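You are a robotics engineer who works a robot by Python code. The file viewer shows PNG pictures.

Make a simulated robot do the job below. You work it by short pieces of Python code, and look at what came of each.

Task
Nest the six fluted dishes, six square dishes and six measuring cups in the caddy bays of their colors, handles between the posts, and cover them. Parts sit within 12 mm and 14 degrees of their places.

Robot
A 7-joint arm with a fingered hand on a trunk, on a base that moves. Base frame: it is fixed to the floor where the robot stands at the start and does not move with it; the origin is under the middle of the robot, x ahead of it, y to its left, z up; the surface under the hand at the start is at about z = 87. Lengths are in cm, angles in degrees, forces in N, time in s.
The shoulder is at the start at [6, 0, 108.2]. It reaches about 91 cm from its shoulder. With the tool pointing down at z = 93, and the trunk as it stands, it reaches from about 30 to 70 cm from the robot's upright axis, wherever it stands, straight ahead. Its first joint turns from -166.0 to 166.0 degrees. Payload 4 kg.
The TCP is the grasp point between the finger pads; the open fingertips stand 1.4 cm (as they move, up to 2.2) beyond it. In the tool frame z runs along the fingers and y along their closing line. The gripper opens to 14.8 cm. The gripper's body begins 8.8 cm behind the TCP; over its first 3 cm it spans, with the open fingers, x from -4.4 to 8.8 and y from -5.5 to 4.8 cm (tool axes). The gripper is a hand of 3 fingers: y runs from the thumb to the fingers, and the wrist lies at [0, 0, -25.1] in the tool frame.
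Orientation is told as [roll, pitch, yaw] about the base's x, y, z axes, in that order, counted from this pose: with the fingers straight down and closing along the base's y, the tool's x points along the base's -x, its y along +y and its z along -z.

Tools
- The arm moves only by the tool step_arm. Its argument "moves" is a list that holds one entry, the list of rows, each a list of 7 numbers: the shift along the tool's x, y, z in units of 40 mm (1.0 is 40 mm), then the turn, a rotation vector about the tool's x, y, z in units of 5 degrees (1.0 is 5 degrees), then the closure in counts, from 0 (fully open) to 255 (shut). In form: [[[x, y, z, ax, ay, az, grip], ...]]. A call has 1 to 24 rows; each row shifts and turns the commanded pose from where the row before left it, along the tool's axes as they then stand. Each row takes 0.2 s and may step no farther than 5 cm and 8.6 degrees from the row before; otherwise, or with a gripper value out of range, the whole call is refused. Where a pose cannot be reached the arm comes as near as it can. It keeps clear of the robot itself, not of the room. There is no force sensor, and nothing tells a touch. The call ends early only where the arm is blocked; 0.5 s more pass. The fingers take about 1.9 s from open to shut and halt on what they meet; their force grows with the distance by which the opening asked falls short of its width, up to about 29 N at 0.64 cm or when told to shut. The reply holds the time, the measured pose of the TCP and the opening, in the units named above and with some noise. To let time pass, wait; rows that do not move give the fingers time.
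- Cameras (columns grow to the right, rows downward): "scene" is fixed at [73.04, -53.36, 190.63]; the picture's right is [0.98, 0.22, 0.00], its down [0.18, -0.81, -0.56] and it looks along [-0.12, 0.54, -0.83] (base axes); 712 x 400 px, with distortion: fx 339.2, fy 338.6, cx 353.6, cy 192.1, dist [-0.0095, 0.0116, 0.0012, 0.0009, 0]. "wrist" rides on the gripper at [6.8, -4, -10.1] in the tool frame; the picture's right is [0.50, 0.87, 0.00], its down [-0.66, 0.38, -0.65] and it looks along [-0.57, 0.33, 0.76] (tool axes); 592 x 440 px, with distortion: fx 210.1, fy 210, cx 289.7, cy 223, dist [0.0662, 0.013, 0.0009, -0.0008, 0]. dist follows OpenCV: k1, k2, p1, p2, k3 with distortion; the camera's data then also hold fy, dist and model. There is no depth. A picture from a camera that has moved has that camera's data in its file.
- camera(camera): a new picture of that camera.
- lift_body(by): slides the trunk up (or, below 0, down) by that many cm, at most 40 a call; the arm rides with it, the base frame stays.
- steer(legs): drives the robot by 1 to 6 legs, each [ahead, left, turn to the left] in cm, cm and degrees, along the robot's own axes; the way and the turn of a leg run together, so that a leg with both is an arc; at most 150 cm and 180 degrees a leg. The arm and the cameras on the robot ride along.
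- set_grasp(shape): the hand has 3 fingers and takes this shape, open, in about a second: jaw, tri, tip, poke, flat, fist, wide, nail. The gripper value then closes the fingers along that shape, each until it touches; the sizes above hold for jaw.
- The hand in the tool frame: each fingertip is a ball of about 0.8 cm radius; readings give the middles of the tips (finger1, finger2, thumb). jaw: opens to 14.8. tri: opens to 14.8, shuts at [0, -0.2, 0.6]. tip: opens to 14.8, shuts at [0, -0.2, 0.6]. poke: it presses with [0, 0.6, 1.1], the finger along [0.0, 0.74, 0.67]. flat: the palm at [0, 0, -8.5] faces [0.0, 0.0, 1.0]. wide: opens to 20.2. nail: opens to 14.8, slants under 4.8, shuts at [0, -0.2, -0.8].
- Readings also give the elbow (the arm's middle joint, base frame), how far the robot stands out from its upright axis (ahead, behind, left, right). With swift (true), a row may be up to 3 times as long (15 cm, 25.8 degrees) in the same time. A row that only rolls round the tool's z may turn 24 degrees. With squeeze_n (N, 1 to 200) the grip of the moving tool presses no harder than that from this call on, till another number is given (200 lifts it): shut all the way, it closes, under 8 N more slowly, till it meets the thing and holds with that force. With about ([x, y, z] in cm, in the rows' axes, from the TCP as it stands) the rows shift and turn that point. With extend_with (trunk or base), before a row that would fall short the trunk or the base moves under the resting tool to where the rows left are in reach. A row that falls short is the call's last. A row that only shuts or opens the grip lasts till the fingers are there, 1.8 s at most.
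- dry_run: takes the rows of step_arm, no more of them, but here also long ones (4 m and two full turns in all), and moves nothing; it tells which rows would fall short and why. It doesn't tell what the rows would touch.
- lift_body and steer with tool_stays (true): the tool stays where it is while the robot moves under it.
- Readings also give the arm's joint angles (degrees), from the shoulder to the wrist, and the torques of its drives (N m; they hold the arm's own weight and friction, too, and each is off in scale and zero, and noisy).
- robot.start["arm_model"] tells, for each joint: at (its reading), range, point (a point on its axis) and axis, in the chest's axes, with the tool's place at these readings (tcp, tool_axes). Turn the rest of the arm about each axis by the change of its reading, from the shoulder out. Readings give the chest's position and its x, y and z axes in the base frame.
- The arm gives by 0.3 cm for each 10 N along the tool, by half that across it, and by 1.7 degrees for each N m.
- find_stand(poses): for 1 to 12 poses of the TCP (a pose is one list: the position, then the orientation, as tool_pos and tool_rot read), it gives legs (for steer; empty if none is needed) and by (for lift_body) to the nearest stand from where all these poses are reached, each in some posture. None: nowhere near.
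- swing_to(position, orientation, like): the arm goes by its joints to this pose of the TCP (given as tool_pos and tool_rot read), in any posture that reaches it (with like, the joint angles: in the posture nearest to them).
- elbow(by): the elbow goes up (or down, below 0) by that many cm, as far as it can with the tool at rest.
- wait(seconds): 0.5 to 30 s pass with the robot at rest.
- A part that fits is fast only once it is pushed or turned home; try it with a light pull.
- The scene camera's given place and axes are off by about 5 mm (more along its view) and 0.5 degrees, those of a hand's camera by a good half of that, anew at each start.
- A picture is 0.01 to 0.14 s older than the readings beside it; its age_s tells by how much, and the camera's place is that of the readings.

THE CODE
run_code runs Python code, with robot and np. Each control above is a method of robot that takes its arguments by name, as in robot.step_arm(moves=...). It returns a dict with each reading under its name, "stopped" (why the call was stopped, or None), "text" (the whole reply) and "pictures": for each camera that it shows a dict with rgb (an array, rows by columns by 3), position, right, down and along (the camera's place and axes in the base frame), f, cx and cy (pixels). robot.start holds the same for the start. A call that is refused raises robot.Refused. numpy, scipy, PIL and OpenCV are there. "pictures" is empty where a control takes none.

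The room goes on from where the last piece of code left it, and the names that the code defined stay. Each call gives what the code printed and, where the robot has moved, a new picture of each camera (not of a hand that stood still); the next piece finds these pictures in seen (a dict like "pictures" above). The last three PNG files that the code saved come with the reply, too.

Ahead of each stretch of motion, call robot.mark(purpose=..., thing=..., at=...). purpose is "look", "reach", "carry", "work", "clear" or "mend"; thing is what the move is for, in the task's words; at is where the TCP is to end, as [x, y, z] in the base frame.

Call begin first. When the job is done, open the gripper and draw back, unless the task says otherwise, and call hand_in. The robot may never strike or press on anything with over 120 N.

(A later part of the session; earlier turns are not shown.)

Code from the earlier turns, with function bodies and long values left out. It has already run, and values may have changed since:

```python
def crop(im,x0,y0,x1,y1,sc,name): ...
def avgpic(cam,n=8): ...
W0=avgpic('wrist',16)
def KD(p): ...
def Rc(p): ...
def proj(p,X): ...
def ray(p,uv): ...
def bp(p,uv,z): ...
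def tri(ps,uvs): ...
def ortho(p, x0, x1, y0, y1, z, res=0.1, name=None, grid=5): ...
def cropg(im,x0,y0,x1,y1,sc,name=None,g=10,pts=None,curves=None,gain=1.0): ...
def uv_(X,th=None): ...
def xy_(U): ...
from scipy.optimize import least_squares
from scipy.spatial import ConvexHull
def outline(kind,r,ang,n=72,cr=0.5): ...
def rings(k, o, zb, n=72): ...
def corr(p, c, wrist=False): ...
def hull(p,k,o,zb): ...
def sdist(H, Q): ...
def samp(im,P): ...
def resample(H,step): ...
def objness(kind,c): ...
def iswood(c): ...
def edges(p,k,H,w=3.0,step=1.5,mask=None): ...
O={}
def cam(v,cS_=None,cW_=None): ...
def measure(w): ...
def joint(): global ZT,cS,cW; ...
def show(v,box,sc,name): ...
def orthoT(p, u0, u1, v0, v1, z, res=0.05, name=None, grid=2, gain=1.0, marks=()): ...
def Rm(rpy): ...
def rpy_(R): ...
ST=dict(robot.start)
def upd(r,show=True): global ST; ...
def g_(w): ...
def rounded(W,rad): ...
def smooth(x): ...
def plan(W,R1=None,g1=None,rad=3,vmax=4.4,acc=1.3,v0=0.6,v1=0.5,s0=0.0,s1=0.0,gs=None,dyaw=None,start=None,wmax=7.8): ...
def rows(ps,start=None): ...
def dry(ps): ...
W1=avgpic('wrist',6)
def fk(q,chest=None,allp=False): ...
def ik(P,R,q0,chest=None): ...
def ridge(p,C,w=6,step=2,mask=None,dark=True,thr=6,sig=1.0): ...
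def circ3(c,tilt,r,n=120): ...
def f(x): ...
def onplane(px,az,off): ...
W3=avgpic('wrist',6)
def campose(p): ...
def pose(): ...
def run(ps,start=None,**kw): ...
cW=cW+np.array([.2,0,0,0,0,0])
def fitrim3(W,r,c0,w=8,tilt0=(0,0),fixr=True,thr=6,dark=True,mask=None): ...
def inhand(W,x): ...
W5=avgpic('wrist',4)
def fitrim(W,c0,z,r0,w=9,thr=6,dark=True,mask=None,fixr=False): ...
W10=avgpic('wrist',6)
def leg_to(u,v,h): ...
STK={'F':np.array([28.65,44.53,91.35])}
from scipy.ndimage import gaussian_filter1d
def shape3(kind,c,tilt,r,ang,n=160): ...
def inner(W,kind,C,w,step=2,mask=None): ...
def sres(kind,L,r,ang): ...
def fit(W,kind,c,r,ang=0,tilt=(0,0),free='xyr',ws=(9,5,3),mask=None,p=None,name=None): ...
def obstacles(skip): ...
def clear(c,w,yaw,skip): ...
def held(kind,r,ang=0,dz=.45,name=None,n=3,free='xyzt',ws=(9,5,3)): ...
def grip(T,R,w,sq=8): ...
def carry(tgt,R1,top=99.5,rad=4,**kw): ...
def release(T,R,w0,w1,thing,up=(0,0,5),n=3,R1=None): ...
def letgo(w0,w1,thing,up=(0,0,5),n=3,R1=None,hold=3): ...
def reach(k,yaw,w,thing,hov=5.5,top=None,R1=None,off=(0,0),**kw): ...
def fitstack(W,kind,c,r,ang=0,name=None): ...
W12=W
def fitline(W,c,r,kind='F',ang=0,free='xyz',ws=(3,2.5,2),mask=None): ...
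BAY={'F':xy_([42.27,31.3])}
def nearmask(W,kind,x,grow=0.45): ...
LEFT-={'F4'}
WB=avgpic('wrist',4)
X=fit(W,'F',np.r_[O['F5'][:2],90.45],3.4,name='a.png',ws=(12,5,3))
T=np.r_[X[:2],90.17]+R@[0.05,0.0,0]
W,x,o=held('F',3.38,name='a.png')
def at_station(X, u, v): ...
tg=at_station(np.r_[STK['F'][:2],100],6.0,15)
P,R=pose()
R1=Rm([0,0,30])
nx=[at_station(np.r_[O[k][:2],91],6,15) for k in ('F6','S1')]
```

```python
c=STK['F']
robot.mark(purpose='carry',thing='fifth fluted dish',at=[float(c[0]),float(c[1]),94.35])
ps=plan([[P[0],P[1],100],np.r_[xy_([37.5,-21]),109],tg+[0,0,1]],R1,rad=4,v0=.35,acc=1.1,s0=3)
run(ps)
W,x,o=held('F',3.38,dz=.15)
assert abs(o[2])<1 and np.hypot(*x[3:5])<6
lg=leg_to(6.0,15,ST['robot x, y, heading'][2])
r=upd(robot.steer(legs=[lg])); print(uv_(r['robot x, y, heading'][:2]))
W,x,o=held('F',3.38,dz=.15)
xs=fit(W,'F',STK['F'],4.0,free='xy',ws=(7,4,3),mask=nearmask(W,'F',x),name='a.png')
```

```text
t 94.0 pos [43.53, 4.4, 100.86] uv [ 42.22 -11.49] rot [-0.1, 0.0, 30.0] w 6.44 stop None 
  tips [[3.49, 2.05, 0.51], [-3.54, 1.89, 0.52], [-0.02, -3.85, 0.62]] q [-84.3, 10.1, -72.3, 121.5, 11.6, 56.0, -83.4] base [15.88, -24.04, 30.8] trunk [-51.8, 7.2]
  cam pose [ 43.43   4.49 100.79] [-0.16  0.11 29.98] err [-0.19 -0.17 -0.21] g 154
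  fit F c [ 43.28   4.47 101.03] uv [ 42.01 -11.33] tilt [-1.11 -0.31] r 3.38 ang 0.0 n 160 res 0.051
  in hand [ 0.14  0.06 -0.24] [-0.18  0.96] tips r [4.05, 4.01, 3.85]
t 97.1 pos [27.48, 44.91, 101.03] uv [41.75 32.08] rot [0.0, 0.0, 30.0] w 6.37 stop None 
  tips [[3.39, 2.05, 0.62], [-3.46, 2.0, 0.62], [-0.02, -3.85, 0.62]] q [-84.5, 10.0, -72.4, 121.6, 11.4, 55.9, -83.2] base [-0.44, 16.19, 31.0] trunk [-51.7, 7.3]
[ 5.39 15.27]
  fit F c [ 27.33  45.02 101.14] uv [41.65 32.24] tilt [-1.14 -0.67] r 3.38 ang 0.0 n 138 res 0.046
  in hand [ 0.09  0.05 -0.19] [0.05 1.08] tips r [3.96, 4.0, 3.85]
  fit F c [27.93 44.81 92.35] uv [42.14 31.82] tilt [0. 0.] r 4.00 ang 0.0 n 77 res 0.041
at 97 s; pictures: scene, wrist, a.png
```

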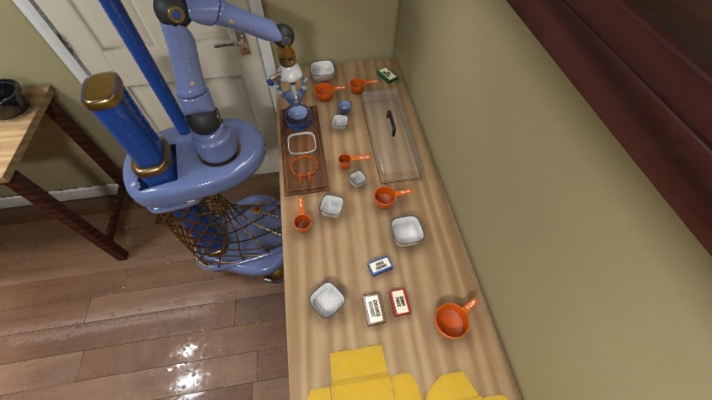

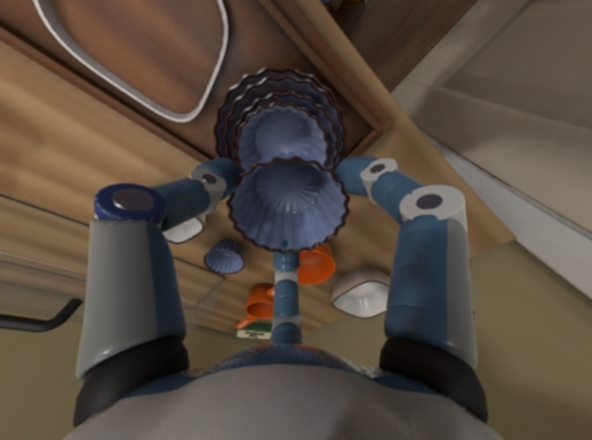

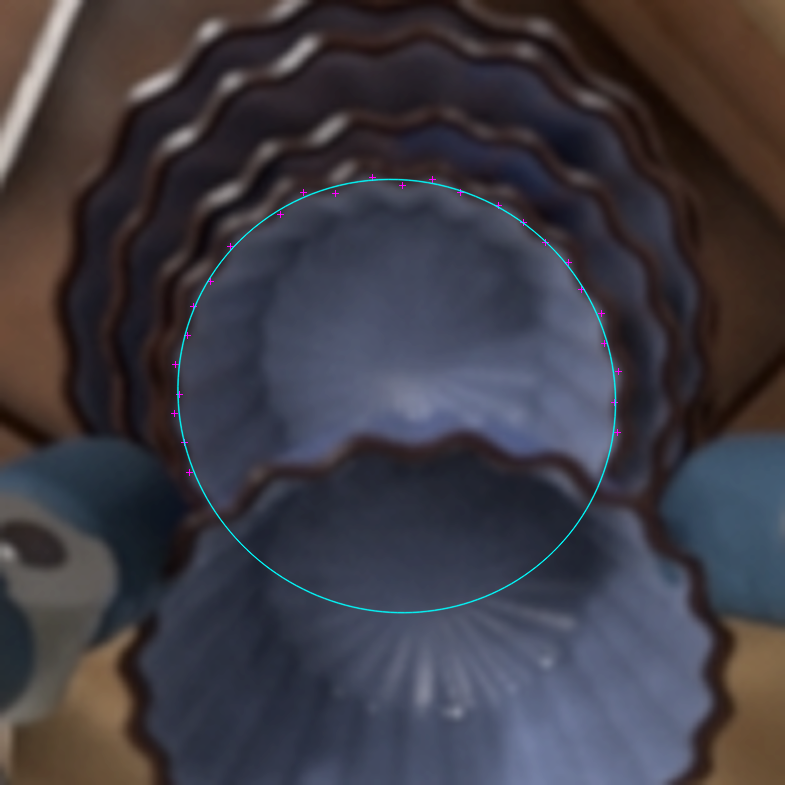

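```python
R=Rm([0,0,30]); c=xy_([42.2,31.55])
T=np.r_[c[:2],94.3]-R@np.r_[o[:2],0]
release(T,R,5.85,8.0,'fifth fluted dish',up=(0.6,0.2,4.3))
W=avgpic('wrist',4); x=fitstack(W,'F',np.r_[c,92.7],3.38,name='a.png')
LEFT-={'F5'}
print([(y,clear(O['F6'],7.4,y,['F6'])) for y in range(-10,70,10)])
```

```text
t 98.5 pos [28.3, 44.65, 94.32] uv [42.42 31.54] rot [-0.2, 0.0, 30.2] w 6.46 stop None 
  tips [[3.44, 1.99, 0.6], [-3.46, 2.0, 0.62], [0.0, -3.9, 0.52]] q [-69.7, 19.7, -61.1, 126.4, 24.0, 46.4, -96.1] base [-0.42, 16.16, 31.0] trunk [-51.7, 7.3]
  cam pose [28.12 44.64 94.39] [-0.21  0.09 30.06] err [-0.08  0.05  0.09] g 154
t 101.6 pos [28.99, 44.64, 98.7] uv [43.06 31.29] rot [-0.1, 0.0, 30.2] w 8.01 stop None 
  tips [[4.11, 2.36, 0.62], [-4.06, 2.42, 0.62], [0.06, -4.77, 0.64]] q [-74.8, 15.2, -66.7, 122.2, 17.5, 53.0, -91.0] base [-0.42, 16.16, 31.0] trunk [-51.7, 7.3]
  cam pose [28.91 44.69 98.49] [-0.14 -0.04 30.05] err [ 0.19 -0.15 -0.21] g 117
  fit F c [28.16 44.5  92.7 ] uv [42.24 31.45] tilt [0. 0.] r 3.38 ang 0.0 n 121 res 0.045
  fit F c [28.16 44.5  92.71] uv [42.24 31.45] tilt [0. 0.] r 3.38 ang 0.0 n 123 res 0.045
  fit F c [28.15 44.5  92.73] uv [42.23 31.46] tilt [-0.63 -0.74] r 3.38 ang 0.0 n 123 res 0.047
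[(-10, (0.7, 'S5')), (0, (0.5, 'S5')), (10, (0.6, 'S5')), (20, (0.8, 'S5')), (30, (1.2, 'S5')), (40, (1.7, 'S5')), (50, (2.4, 'S5')), (60, (3.2, 'S5'))]
at 102 s; pictures: scene, wrist, a.png
```

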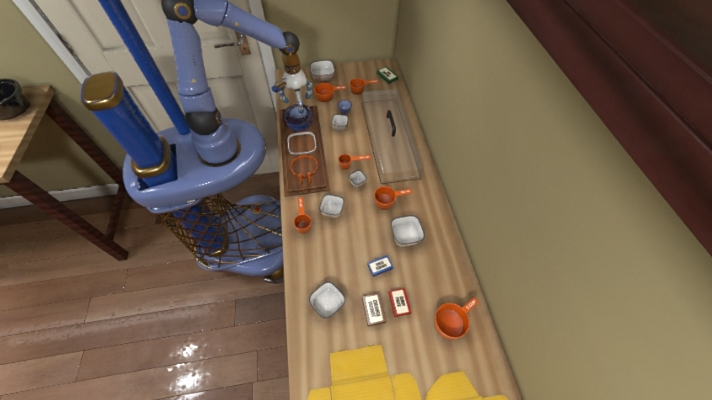

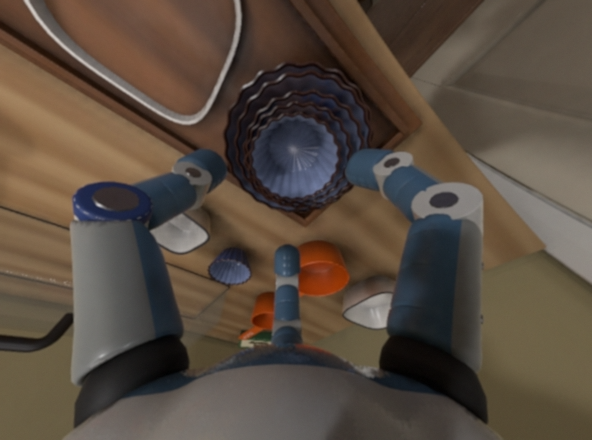

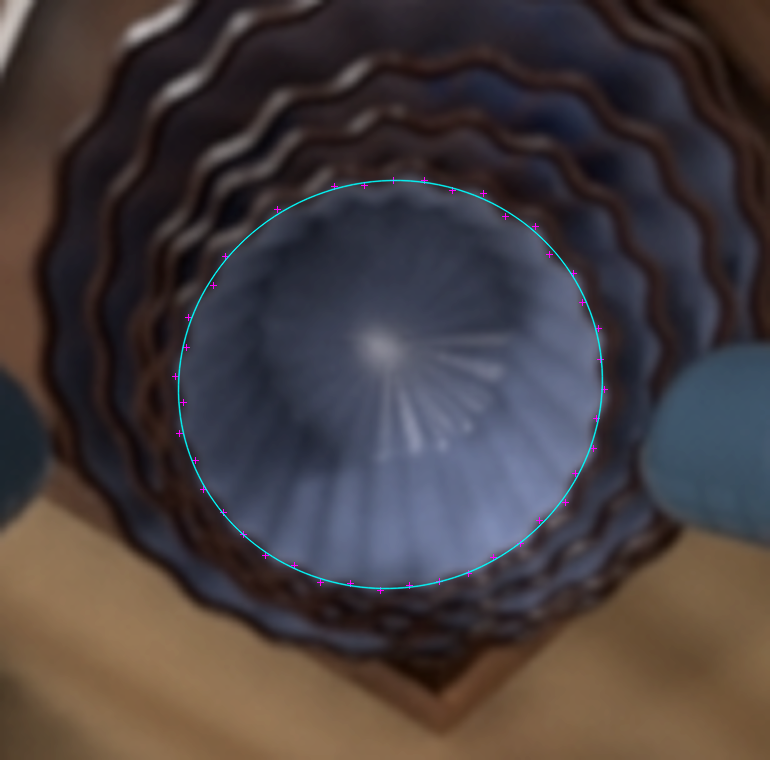

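```python
STK['F']=np.array([28.16,44.5,92.71])
W=reach('F6',52,7.4,'smallest fluted dish',top=98.5); WF6=W
X=fit(W,'F',np.r_[O['F6'][:2],90.45],2.77,name='a.png',ws=(12,5,3))
```

```text
t 103.5 pos [45.35, 55.54, 95.75] uv [62.24 35.6 ] rot [0.5, 0.0, 51.9] w 7.27 stop None 
  tips [[3.8, 2.1, 0.55], [-3.79, 2.24, 0.58], [0.0, -4.35, 0.57]] q [-36.7, 46.3, -44.6, 77.6, 33.3, 69.5, -121.6] base [-0.42, 16.16, 31.0] trunk [-51.7, 7.3]
  cam pose [45.42 55.64 95.78] [ 0.39  0.02 51.95] err [-0.11  0.02  0.09] g 128
  fit F c [45.14 55.65 90.45] uv [62.08 35.77] tilt [0. 0.] r 2.80 ang 0.0 n 95 res 0.036
at 104 s; pictures: scene, wrist, a.png
```

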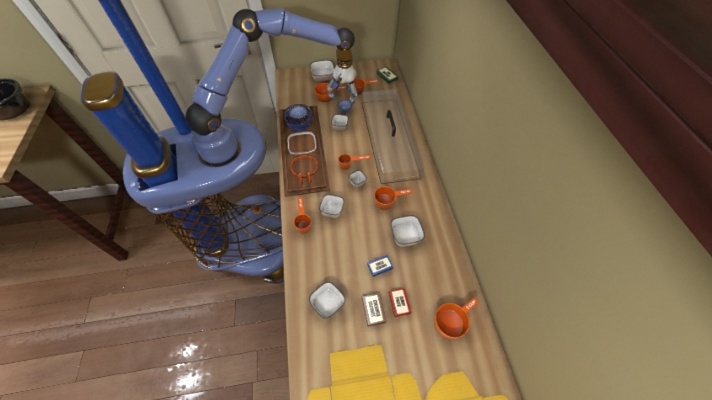

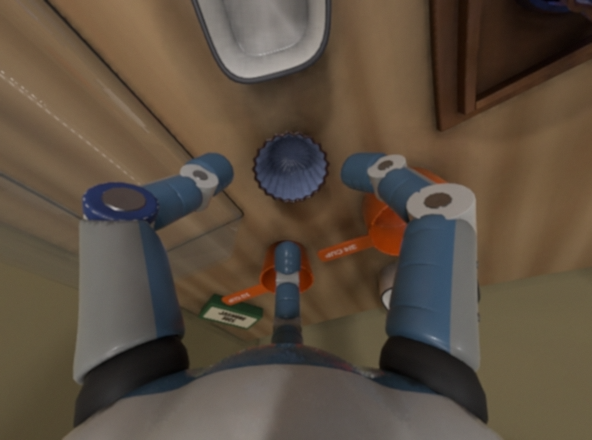

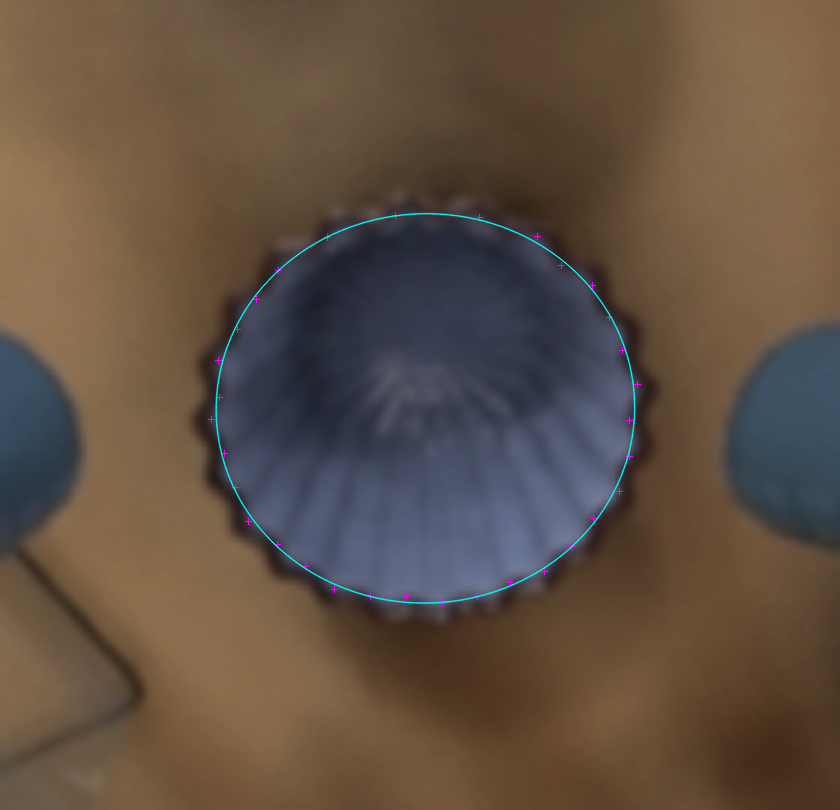

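```python
R=Rm([0,0,52]); T=np.r_[X[:2],90.2]
grip(T,R,4.75,sq=6)
W,x,o=held('F',2.78,name='a.png')
```

```text
t 105.9 pos [45.1, 55.56, 90.21] uv [62.02 35.71] rot [-0.3, -0.2, 51.9] w 5.28 stop None 
  tips [[3.01, 1.69, 0.53], [-2.89, 1.72, 0.51], [0.03, -3.34, 0.57]] q [-37.1, 50.1, -42.8, 81.7, 35.9, 62.1, -123.3] base [-0.42, 16.16, 31.0] trunk [-51.7, 7.3]
  cam pose [45.16 55.7  90.16] [-0.44 -0.14 51.86] err [ 0.02  0.05 -0.04] g 173
  fit F c [45.09 55.59 90.5 ] uv [62.02 35.74] tilt [-0.18 -0.48] r 2.78 ang 0.0 n 109 res 0.045
  in hand [ 0.13 -0.02 -0.34] [0.02 0.04] tips r [3.45, 3.36, 3.34]
at 106 s; pictures: scene, wrist, a.png
```

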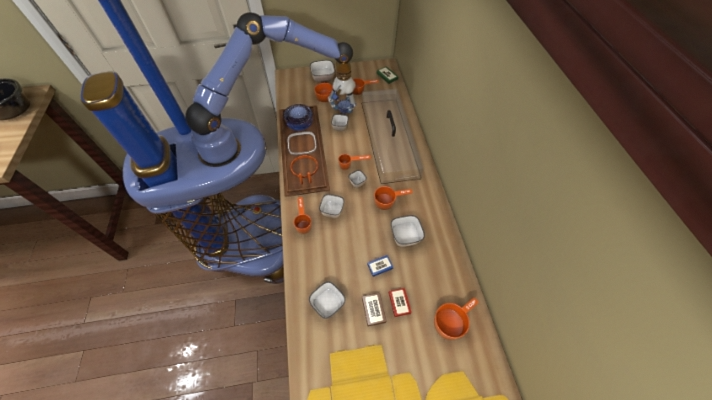

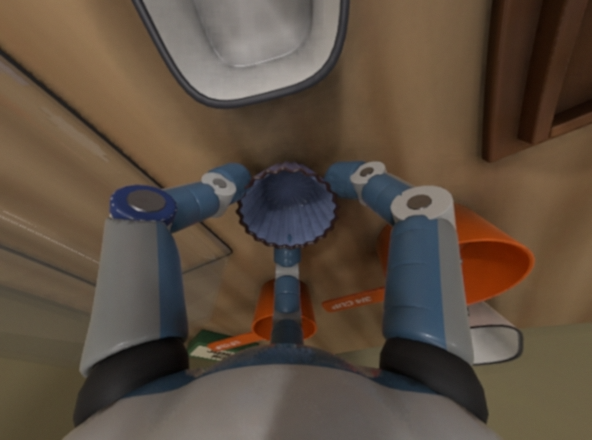

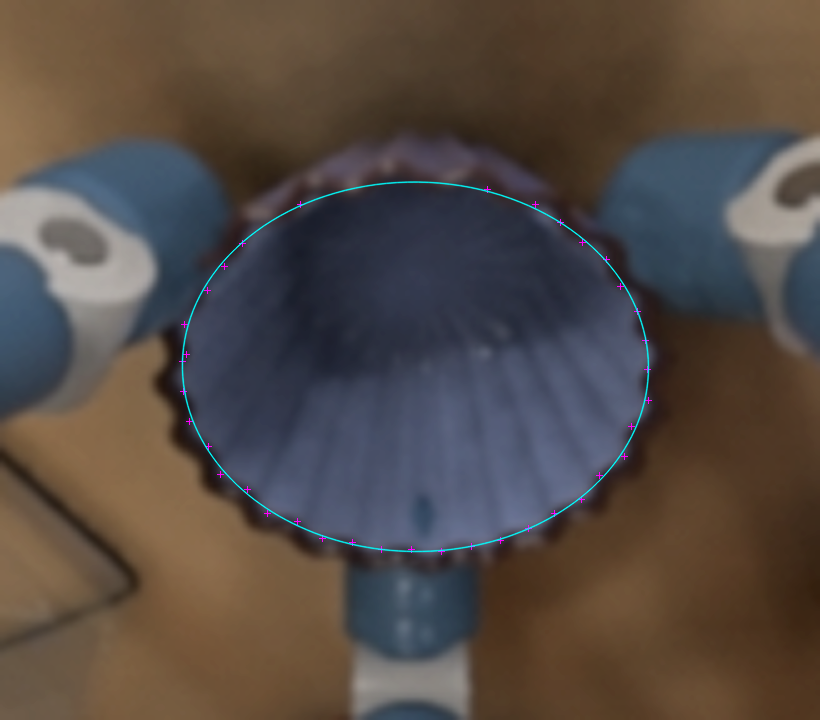

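```python
c=STK['F']
robot.mark(purpose='carry',thing='smallest fluted dish',at=[float(c[0]),float(c[1]),94.65])
carry([c[0],c[1],97.8],Rm([0,0,30]),top=99.5)
W,x,o=held('F',2.78,dz=.3)
xs=fit(W,'F',STK['F'],3.38,free='xy',ws=(6,4,3),mask=nearmask(W,'F',x),name='a.png')
```

```text
t 108.6 pos [28.2, 44.38, 97.91] uv [42.23 31.33] rot [0.2, 0.3, 30.0] w 5.26 stop None 
  tips [[2.89, 1.68, 0.65], [-2.89, 1.65, 0.53], [0.08, -3.28, 0.55]] q [-75.5, 14.5, -66.6, 123.8, 17.4, 51.8, -90.5] base [-0.42, 16.16, 31.0] trunk [-51.7, 7.3]
  cam pose [28.29 44.44 97.88] [-0.02  0.27 30.02] err [ 0.13 -0.06  0.08] g 173
  fit F c [28.15 44.34 98.25] uv [42.17 31.31] tilt [-0.25 -0.17] r 2.78 ang 0.0 n 109 res 0.042
  in hand [ 0.16 -0.01 -0.38] [0.29 0.28] tips r [3.34, 3.33, 3.28]
  fit F c [28.23 44.53 92.71] uv [42.31 31.46] tilt [0. 0.] r 3.38 ang 0.0 n 56 res 0.047
at 109 s; pictures: scene, wrist, a.png
```

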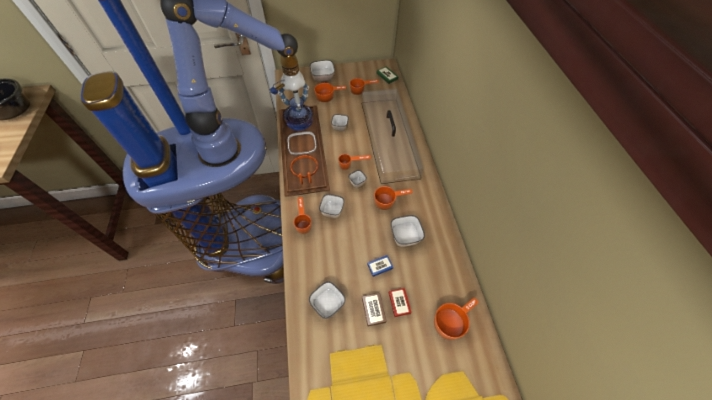

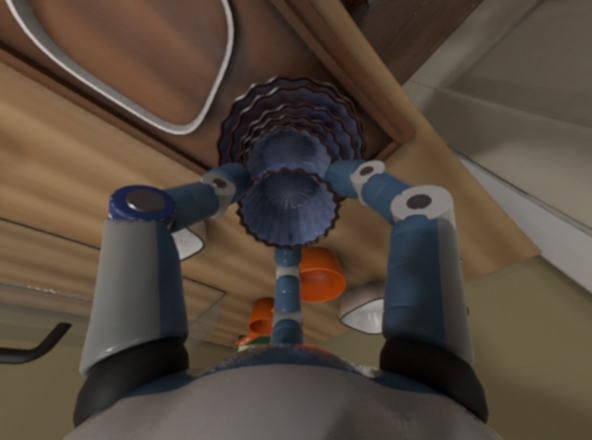

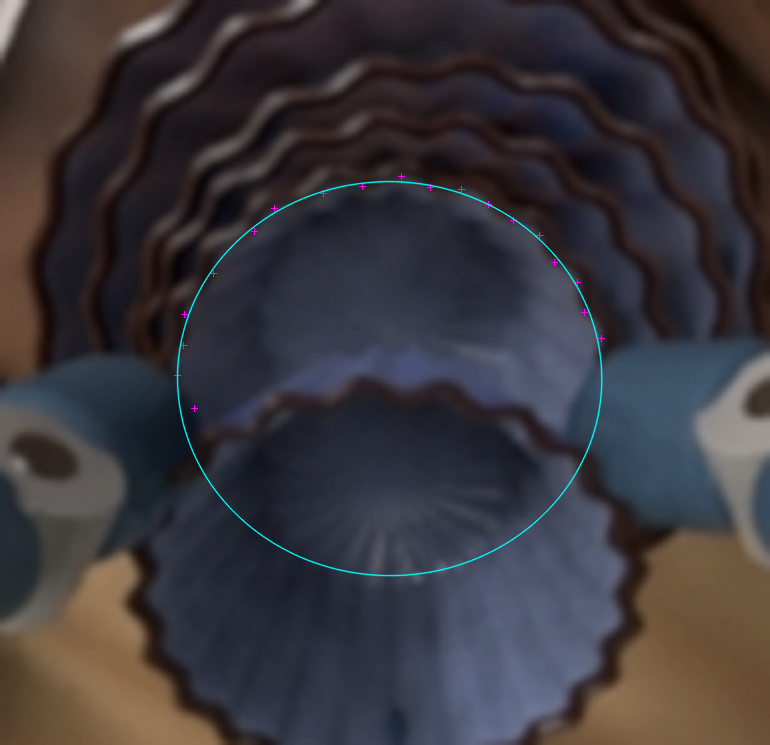

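```python
R=Rm([0,0,30]); c=xy_([42.3,31.4])
T=np.r_[c[:2],94.6]-R@np.r_[o[:2],0]
release(T,R,4.75,6.9,'smallest fluted dish',up=(0.0,0.6,4.3))
W=avgpic('wrist',6); WFall=W; x=fitstack(W,'F',np.r_[c,93.05],2.78,name='a.png')
LEFT-={'F6'}; STK['F']=x[:3].copy()
orthoT(corr(W,cW),31,54,12,43,88.4,0.025,'b.png',gain=1.5,grid=1)
# square dishes: shape and angles from the pictures taken so far
for nm,Wq,k in [('W1',W1,'S2'),('W3',W3,'S2'),('W5',W5,'S2'),('WB',WB,'S4'),('WB',WB,'S6'),('W0',W0,'S4'),('W10',W10,'S1'),('Fall',WFall,'S1')]:
    print(nm,k,end=''); fit(Wq,'S',np.r_[O[k][:2],90.6],O[k][2]-.4,O[k][5],free='xyra',ws=(5,3,3))
```

```text
t 109.8 pos [28.36, 44.63, 94.43] uv [42.47 31.5 ] rot [0.4, -0.3, 30.0] w 5.21 stop None 
  tips [[2.89, 1.68, 0.65], [-2.89, 1.65, 0.53], [0.08, -3.28, 0.55]] q [-70.6, 19.6, -62.5, 126.6, 24.9, 46.4, -97.1] base [-0.42, 16.16, 31.0] trunk [-51.7, 7.3]
  cam pose [28.19 44.65 94.57] [ 0.39 -0.25 30.07] err [-0.19  0.08 -0.03] g 173
t 112.9 pos [28.33, 45.02, 98.91] uv [42.58 31.88] rot [0.6, -0.4, 30.0] w 6.83 stop None 
  tips [[3.68, 2.1, 0.59], [-3.62, 2.11, 0.62], [-0.01, -4.14, 0.6]] q [-77.1, 13.8, -67.5, 122.7, 16.7, 52.7, -89.2] base [-0.42, 16.16, 31.0] trunk [-51.7, 7.3]
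  cam pose [28.14 45.03 98.89] [ 0.41 -0.3  29.96] err [-0.04 -0.22  0.03] g 136
  fit F c [27.81 44.86 93.05] uv [42.04 31.92] tilt [0. 0.] r 2.78 ang 0.0 n 97 res 0.043
  fit F c [27.76 44.77 93.26] uv [41.96 31.85] tilt [0. 0.] r 2.78 ang 0.0 n 100 res 0.040
  fit F c [27.76 44.77 93.26] uv [41.96 31.85] tilt [-0.2 -0.1] r 2.78 ang 0.0 n 100 res 0.039
W1 S2  fit S c [79.34  1.8  90.6 ] uv [ 74.72 -26.75] tilt [0. 0.] r 4.77 ang -64.3 n 104 res 0.044
W3 S2  fit S c [79.4   1.83 90.6 ] uv [ 74.78 -26.75] tilt [0. 0.] r 4.81 ang -64.3 n 134 res 0.041
W5 S2  fit S c [79.3   1.71 90.6 ] uv [ 74.65 -26.83] tilt [0. 0.] r 4.78 ang -64.6 n 130 res 0.039
WB S4  fit S c [52.54  5.31 90.6 ] uv [ 50.95 -13.87] tilt [0. 0.] r 3.57 ang -0.1 n 71 res 0.054
WB S6  fit S c [58.64 18.25 90.6 ] uv [61.29 -3.98] tilt [0. 0.] r 2.38 ang 46.1 n 34 res 0.004
W0 S4  fit S c [52.5   5.61 90.6 ] uv [ 51.02 -13.57] tilt [0. 0.] r 3.62 ang -1.4 n 50 res 0.040
W10 S1  fit S c [29.15 77.58 90.6 ] uv [55.01 61.98] tilt [0. 0.] r 5.22 ang 24.1 n 62 res 0.007
Fall S1  fit S c [29.1  77.75 90.6 ] uv [55.03 62.15] tilt [0. 0.] r 5.26 ang 24.1 n 53 res 0.051
at 113 s; pictures: scene, wrist, a.png, b.png
```

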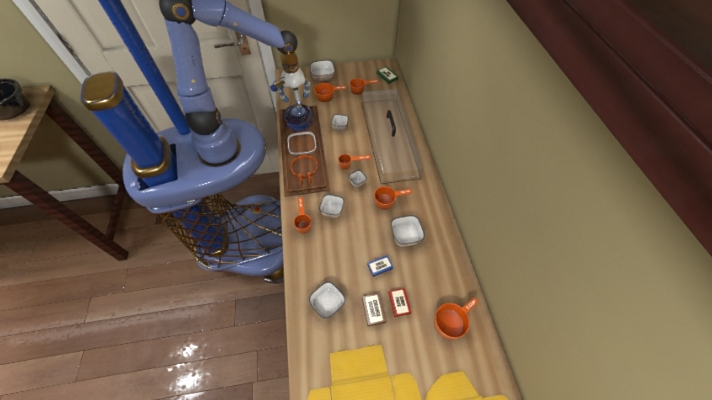

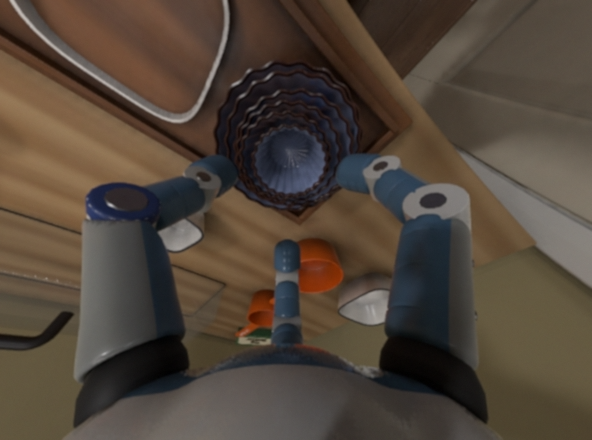

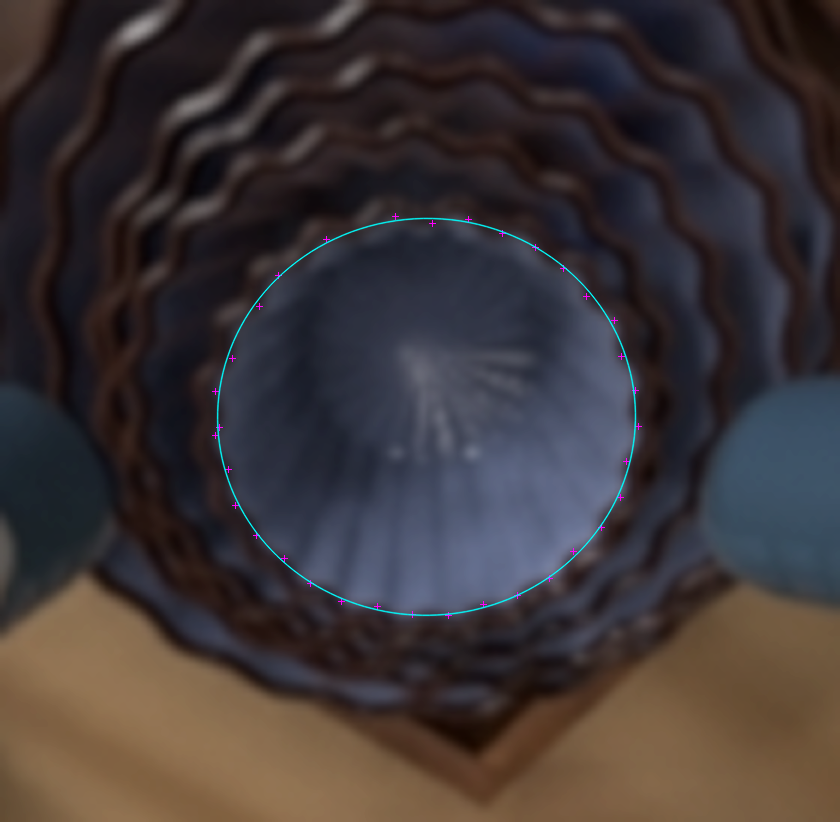

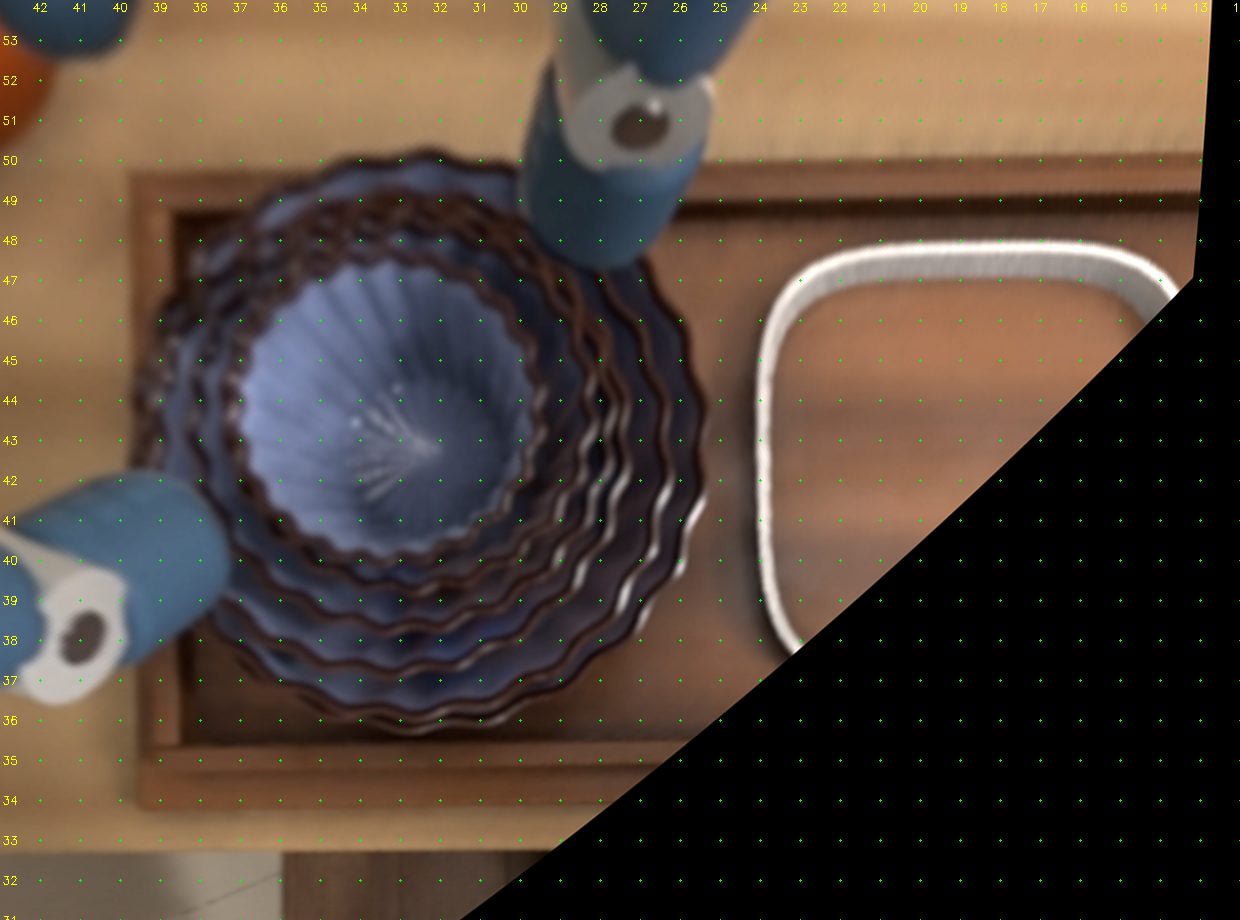

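```python
def sqgrip(a):
    # tip radius and shift of the dish toward the thumb at which all three balls touch the outline of half-width a
    q=outline('S',a,0,720)
    from scipy.optimize import brentq
    f=lambda Rr:np.linalg.norm(q-[.866*Rr,.5*Rr+(Rr-a-.8)],axis=1).min()-.8
    Rr=brentq(f,a+.8,a*1.25+1.2); return 2*(Rr-.8),Rr-a-.8
O['S1'][:2]=[29.2,77.65]; O['S1'][5]=np.radians(24.1); O['S1'][2]=5.7
print([sqgrip(a) for a in (5.7,5.1,4.5,3.9,3.3,2.7)])
R=Rm([0,0,24.1]); off=(R@[0,.5,0])[:2]
print(clear(O['S1'][:2]+off,13.9,24.1,['S1']))
W=reach('S1',24.1,13.9,'largest square dish',top=99,off=off); WS1=W
X=fit(W,'S',np.r_[O['S1'][:2],90.7],5.35,O['S1'][5],free='xyra',name='a.png')
```

```text
[(12.44108830158807, 0.5205441507940349), (11.132679388741748, 0.46633969437087397), (9.824035359963055, 0.4120176799815274), (8.516186126647854, 0.358093063323927), (7.207656162907593, 0.3038280814537966), (5.898848867844469, 0.24942443392223423)]
(3.4, 'C2')
t 115.7 pos [29.06, 78.24, 96.27] uv [55.17 62.63] rot [-0.3, 0.4, 24.2] w 13.75 stop None 
  tips [[6.66, 3.91, 0.6], [-6.69, 3.88, 0.6], [-0.04, -7.71, 0.61]] q [-48.4, 65.7, -43.9, 34.6, 39.3, 88.4, -58.2] base [-0.42, 16.16, 31.0] trunk [-51.7, 7.3]
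  cam pose [29.03 78.31 96.27] [-0.27  0.27 24.23] err [0.04 0.21 0.  ] g 16
  fit S c [29.12 77.54 90.7 ] uv [54.97 61.95] tilt [0. 0.] r 5.37 ang 23.6 n 212 res 0.016
at 116 s; pictures: scene, wrist, a.png
```

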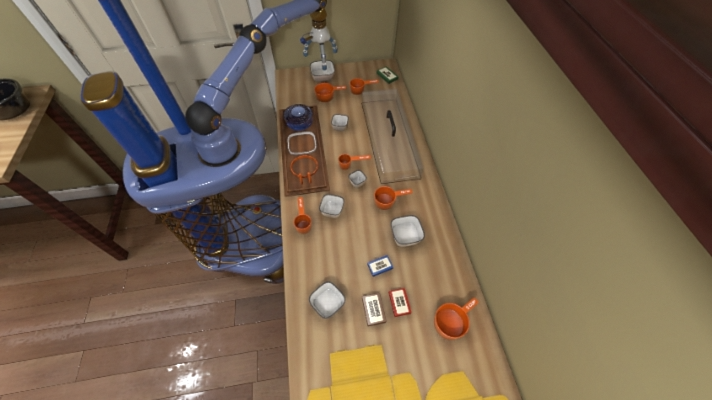

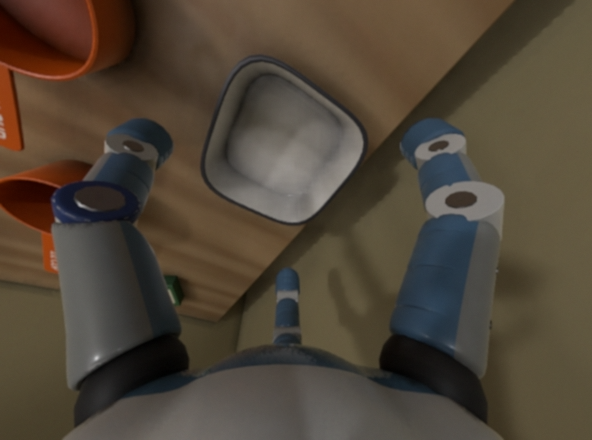

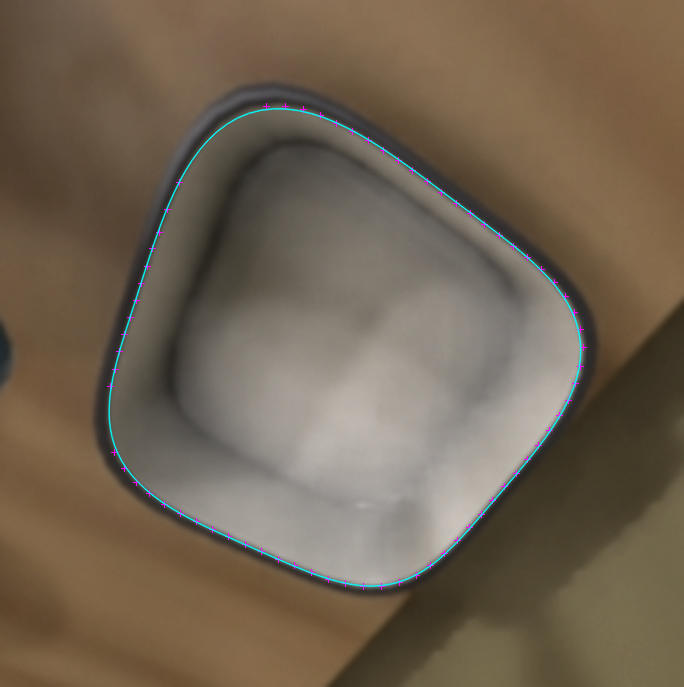

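```python
R=Rm([0,0,23.6]); T=np.r_[X[:2],90.25]+R@[0.05,0.5,0]
grip(T,R,11.2,sq=8)
def heldS(r,dz=.45,name=None):
    W=avgpic('wrist',3); P,R=campose(W); yaw=np.radians(rpy_(R)[2])
    x=fit(W,'S',P+R@[0,-.09*r,-dz],r,yaw,free='xyza',ws=(10,5))
    x=fit(W,'S',x[:3],r,x[6],free='xyzta',ws=(4,3),name=name); o,t=inhand(W,x[:5])
    print('  in hand',o,t,'dang %.1f'%np.degrees(x[6]-yaw),'tips r',[round(float(np.hypot(*q[:2])),2) for q in ST['fingertips']])
    return W,x,o,np.degrees(x[6]-yaw)
W,x,o,da=heldS(5.37,name='a.png')
```

```text
t 118.6 pos [29.08, 77.95, 90.12] uv [55.08 62.35] rot [0.2, -0.2, 23.7] w 11.28 stop None 
  tips [[5.49, 3.17, 0.64], [-5.43, 3.12, 0.66], [-0.05, -6.5, 0.59]] q [-52.1, 67.0, -44.8, 45.5, 41.5, 78.6, -61.6] base [-0.42, 16.16, 31.0] trunk [-51.7, 7.3]
  cam pose [29.03 78.13 90.1 ] [ 0.14 -0.12 23.73] err [ 0.16  0.16 -0.15] g 62
  fit S c [29.2  77.74 90.6 ] uv [55.12 62.11] tilt [0. 0.] r 5.37 ang 23.6 n 200 res 0.019
  fit S c [29.19 77.73 90.62] uv [55.11 62.11] tilt [-0.2   0.05] r 5.37 ang 23.5 n 204 res 0.020
  in hand [ 0.01 -0.42 -0.52] [-0.24  0.31] dang -0.2 tips r [6.34, 6.26, 6.5]
at 119 s; pictures: scene, wrist, a.png
```

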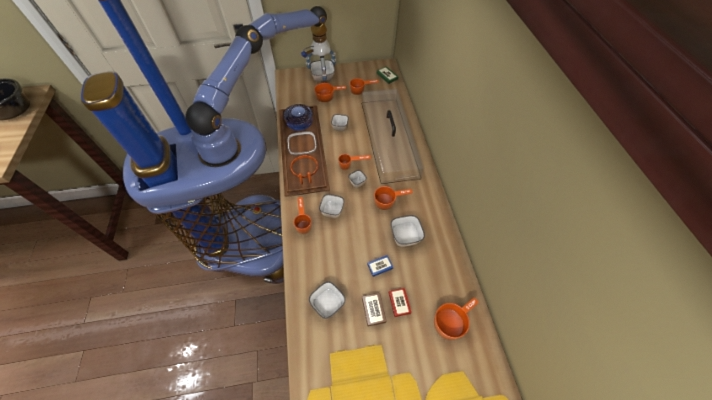

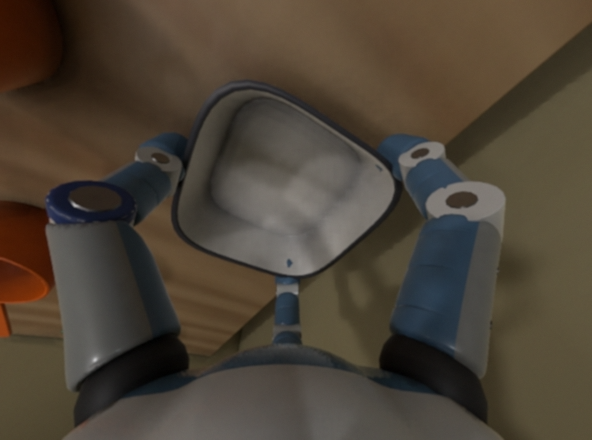

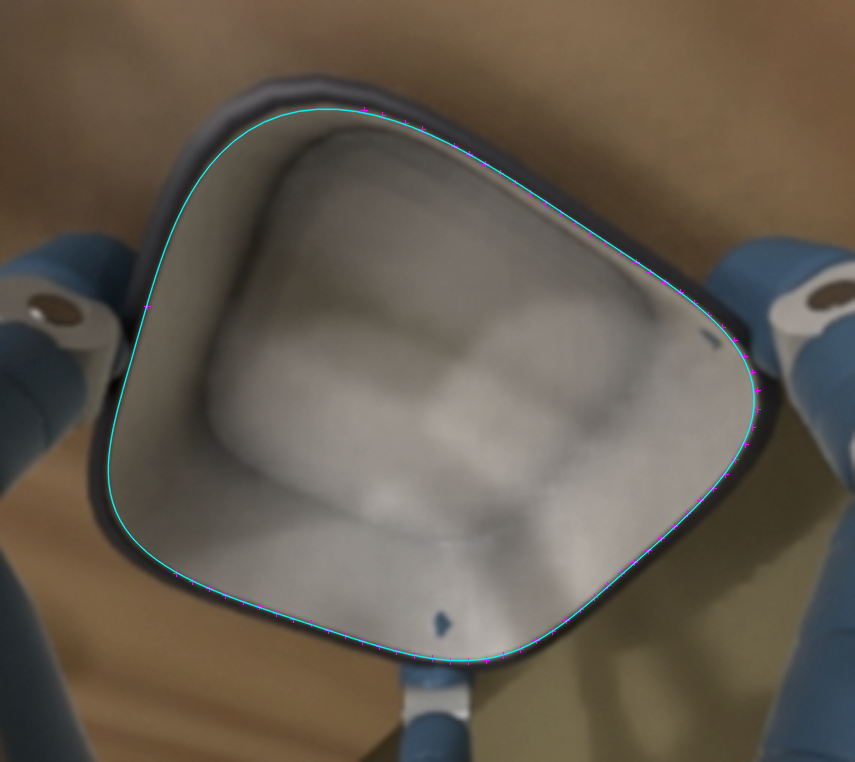

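```python
P,R=pose()
run([(P,R,g_(10.75))],start=(P,R))
W,x,o,da=heldS(5.37,name='a.png')
```

```text
t 119.0 pos [29.08, 77.95, 90.12] uv [55.08 62.35] rot [0.2, -0.2, 23.7] w 11.36 stop None 
  tips [[5.49, 3.17, 0.64], [-5.44, 3.18, 0.73], [-0.05, -6.5, 0.59]] q [-52.1, 67.0, -44.8, 45.5, 41.5, 78.6, -61.6] base [-0.42, 16.16, 31.0] trunk [-51.7, 7.3]
  cam pose [29.04 78.13 90.1 ] [ 0.14 -0.12 23.73] err [ 0. -0. -0.] g 70
  fit S c [29.18 77.75 90.58] uv [55.11 62.13] tilt [0. 0.] r 5.37 ang 23.7 n 194 res 0.019
  fit S c [29.23 77.53 90.74] uv [55.07 61.91] tilt [0.3  1.59] r 5.37 ang 24.5 n 193 res 0.019
  in hand [ 0.06 -0.63 -0.64] [-1.46 -0.77] dang 0.8 tips r [6.34, 6.3, 6.5]
at 119 s; pictures: scene, wrist, a.png
```

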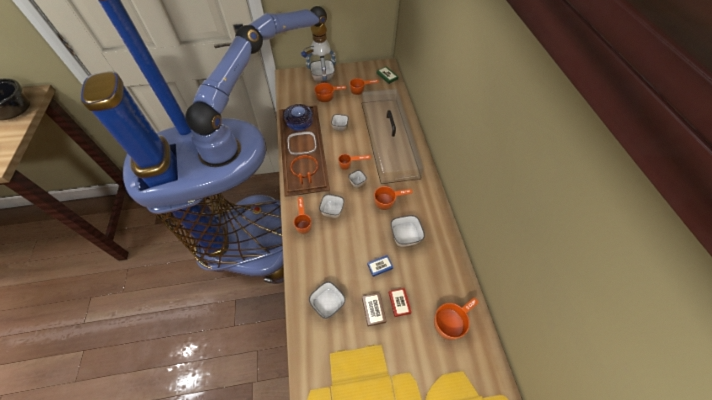

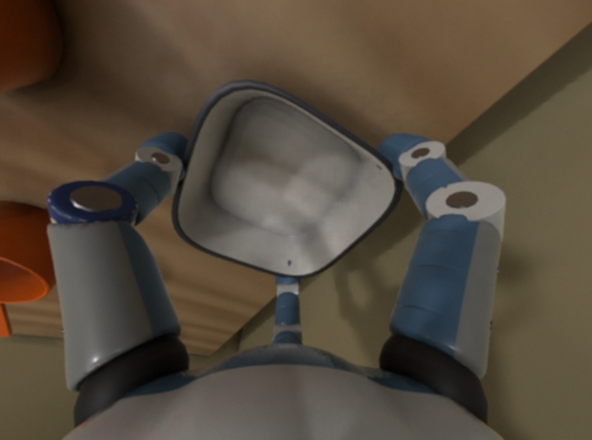

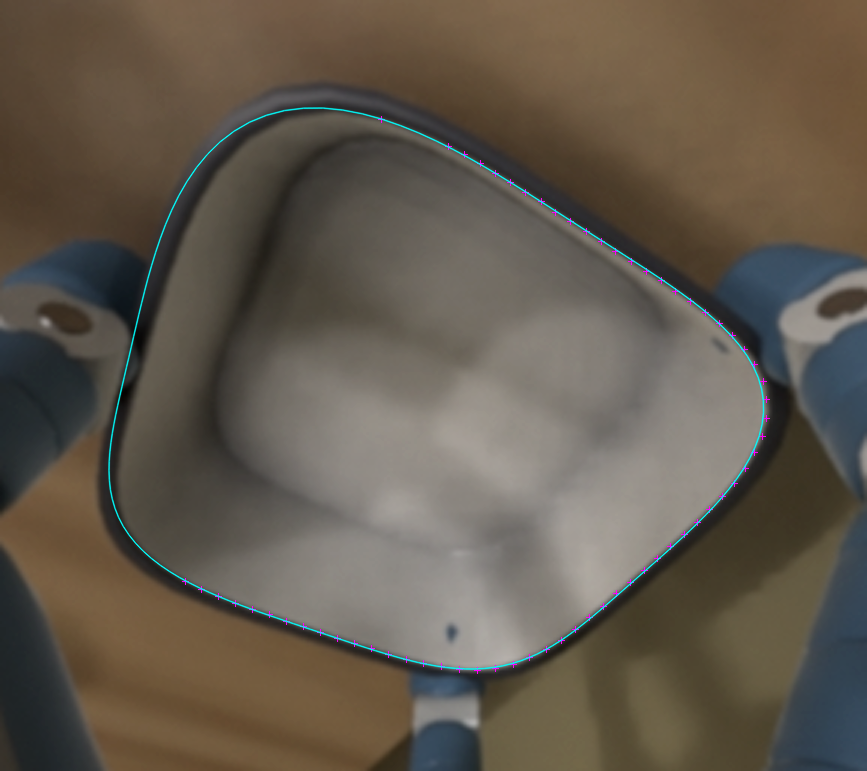

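```python
def inner(W,kind,C,w,step=2,mask=None):
    H=C[ConvexHull(C).vertices]; P,N=resample(H,step); s=np.arange(-w-4,w+4.01,0.25)
    im=W.get('rgbf',W['rgb']).astype(np.float32); c=samp(im,P[:,None]+N[:,None]*s[None,:,None]); out=[]
    for i in range(len(P)):
        if not(3<P[i,0]<im.shape[1]-4 and 3<P[i,1]<im.shape[0]-4): continue
        if mask is not None and mask[int(P[i,1]),int(P[i,0])]: continue
        f=gaussian_filter1d(c[i,:,2] if kind=='F' else c[i,:,1],2); g=np.log(f[:-8]+15)-np.log(f[8:]+15); ss=s[4:-4]; gl=f[:-8]-f[8:]
        j=np.argmax(np.where(np.abs(ss)<=w,gl,-1e9))
        if g[j]<0.12 or abs(ss[j])>w-.2: continue
        ci=c[i,max(0,j-6)]; co=c[i,min(len(s)-1,j+9)]
        if kind=='F' and not(ci[2]>ci[0]*1.12 and ci[1]<ci[0]*1.25): continue
        if kind=='S' and not(ci[2]>ci[0]*0.68 and ci[1]>ci[0]*.86 and ci[2]<ci[0]*1.12 and ci[1]>50): continue
        out.append(P[i]+N[i]*ss[j])
    return np.array(out).reshape(-1,2)
W,x,o,da=heldS(5.37)
def ringfit(W,c,r,ang,free='xya',z=88.4,mask=None,name=None,kind='S',thr=15,ws=(8,4,3)):
    p=corr(W,cW); x=np.r_[c[:2],r,ang].astype(float); idx=[i for i,l in enumerate('xyra') if l in free]
    for w in ws:
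        C=proj(p,shape3(kind,np.r_[x[:2],z],(0,0),x[2],x[3])); E=ridge(W,C,w,dark=False,thr=thr,sig=.7,mask=mask); Xp=bp(p,E,z)
        def f(y):
            xx=x.copy(); xx[idx]=y; return sres(kind,Xp[:,:2]-xx[:2],xx[2],xx[3])
        s=least_squares(f,x[idx],loss='cauchy',f_scale=.08); x[idx]=s.x
    print('  ring',x[:2],'uv',uv_(x[:2]),'r %.2f ang %.1f n %d res %.3f'%(x[2],np.degrees(x[3]),len(E),np.median(np.abs(s.fun))))
    if name: cropg(W['rgb'],0,0,592,330,2.5,name,g=0,pts=E[::3],curves=[proj(p,shape3(kind,np.r_[x[:2],z],(0,0),x[2],x[3]))],gain=1.2)
    return x
for Wq in (WFall,W12): xr=ringfit(Wq,xy_([42.45,18.5]),5.4,np.radians(21.8),free='xyra')
BAY['S']=xy_([42.5,18.5]); c=BAY['S']
robot.mark(purpose='carry',thing='largest square dish',at=[float(c[0]),float(c[1]),90.85])
R=Rm([0,0,22.0]); t=np.r_[c,98]-R@np.r_[o[:2],0]
carry(t,R,top=100.5)
W,x,o,da=heldS(5.37)
xr=ringfit(W,c,5.4,np.radians(21.8),free='xy',mask=nearmask(W,'S',x),name='a.png')
```

```text
fit S c [29.18 77.72 90.6 ] uv [55.09 62.1 ] tilt [0. 0.] r 5.37 ang 23.6 n 307 res 0.021
  fit S c [29.18 77.72 90.61] uv [55.09 62.11] tilt [-0.17  0.07] r 5.37 ang 23.5 n 307 res 0.022
  in hand [ 0.03 -0.43 -0.51] [-0.26  0.27] dang -0.2 tips r [6.34, 6.3, 6.5]
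  ring [32.88 32.32] uv [42.28 18.39] r 5.56 ang 21.9 n 167 res 0.015
  ring [32.81 32.44] uv [42.26 18.53] r 5.51 ang 21.9 n 172 res 0.014
t 122.9 pos [32.87, 32.77, 97.95] uv [42.43 18.81] rot [0.2, 0.1, 21.8] w 11.3 stop None 
  tips [[5.55, 3.3, 0.6], [-5.44, 3.18, 0.73], [-0.03, -6.41, 0.64]] q [-69.1, 6.3, -78.1, 130.0, 8.7, 49.0, -95.6] base [-0.42, 16.16, 31.0] trunk [-51.7, 7.3]
  cam pose [32.86 32.79 97.93] [ 0.22  0.07 21.86] err [-0.06 -0.12 -0.07] g 70
  fit S c [33.   32.42 98.46] uv [42.43 18.44] tilt [0. 0.] r 5.37 ang 21.8 n 307 res 0.021
  fit S c [33.   32.42 98.47] uv [42.42 18.44] tilt [-0.23  0.08] r 5.37 ang 21.7 n 307 res 0.020
  in hand [ 0.01 -0.39 -0.55] [-0.1   0.41] dang -0.2 tips r [6.46, 6.3, 6.41]
  ring [33.08 32.48] uv [42.53 18.47] r 5.40 ang 21.8 n 64 res 0.016
at 123 s; pictures: scene, wrist, a.png
```

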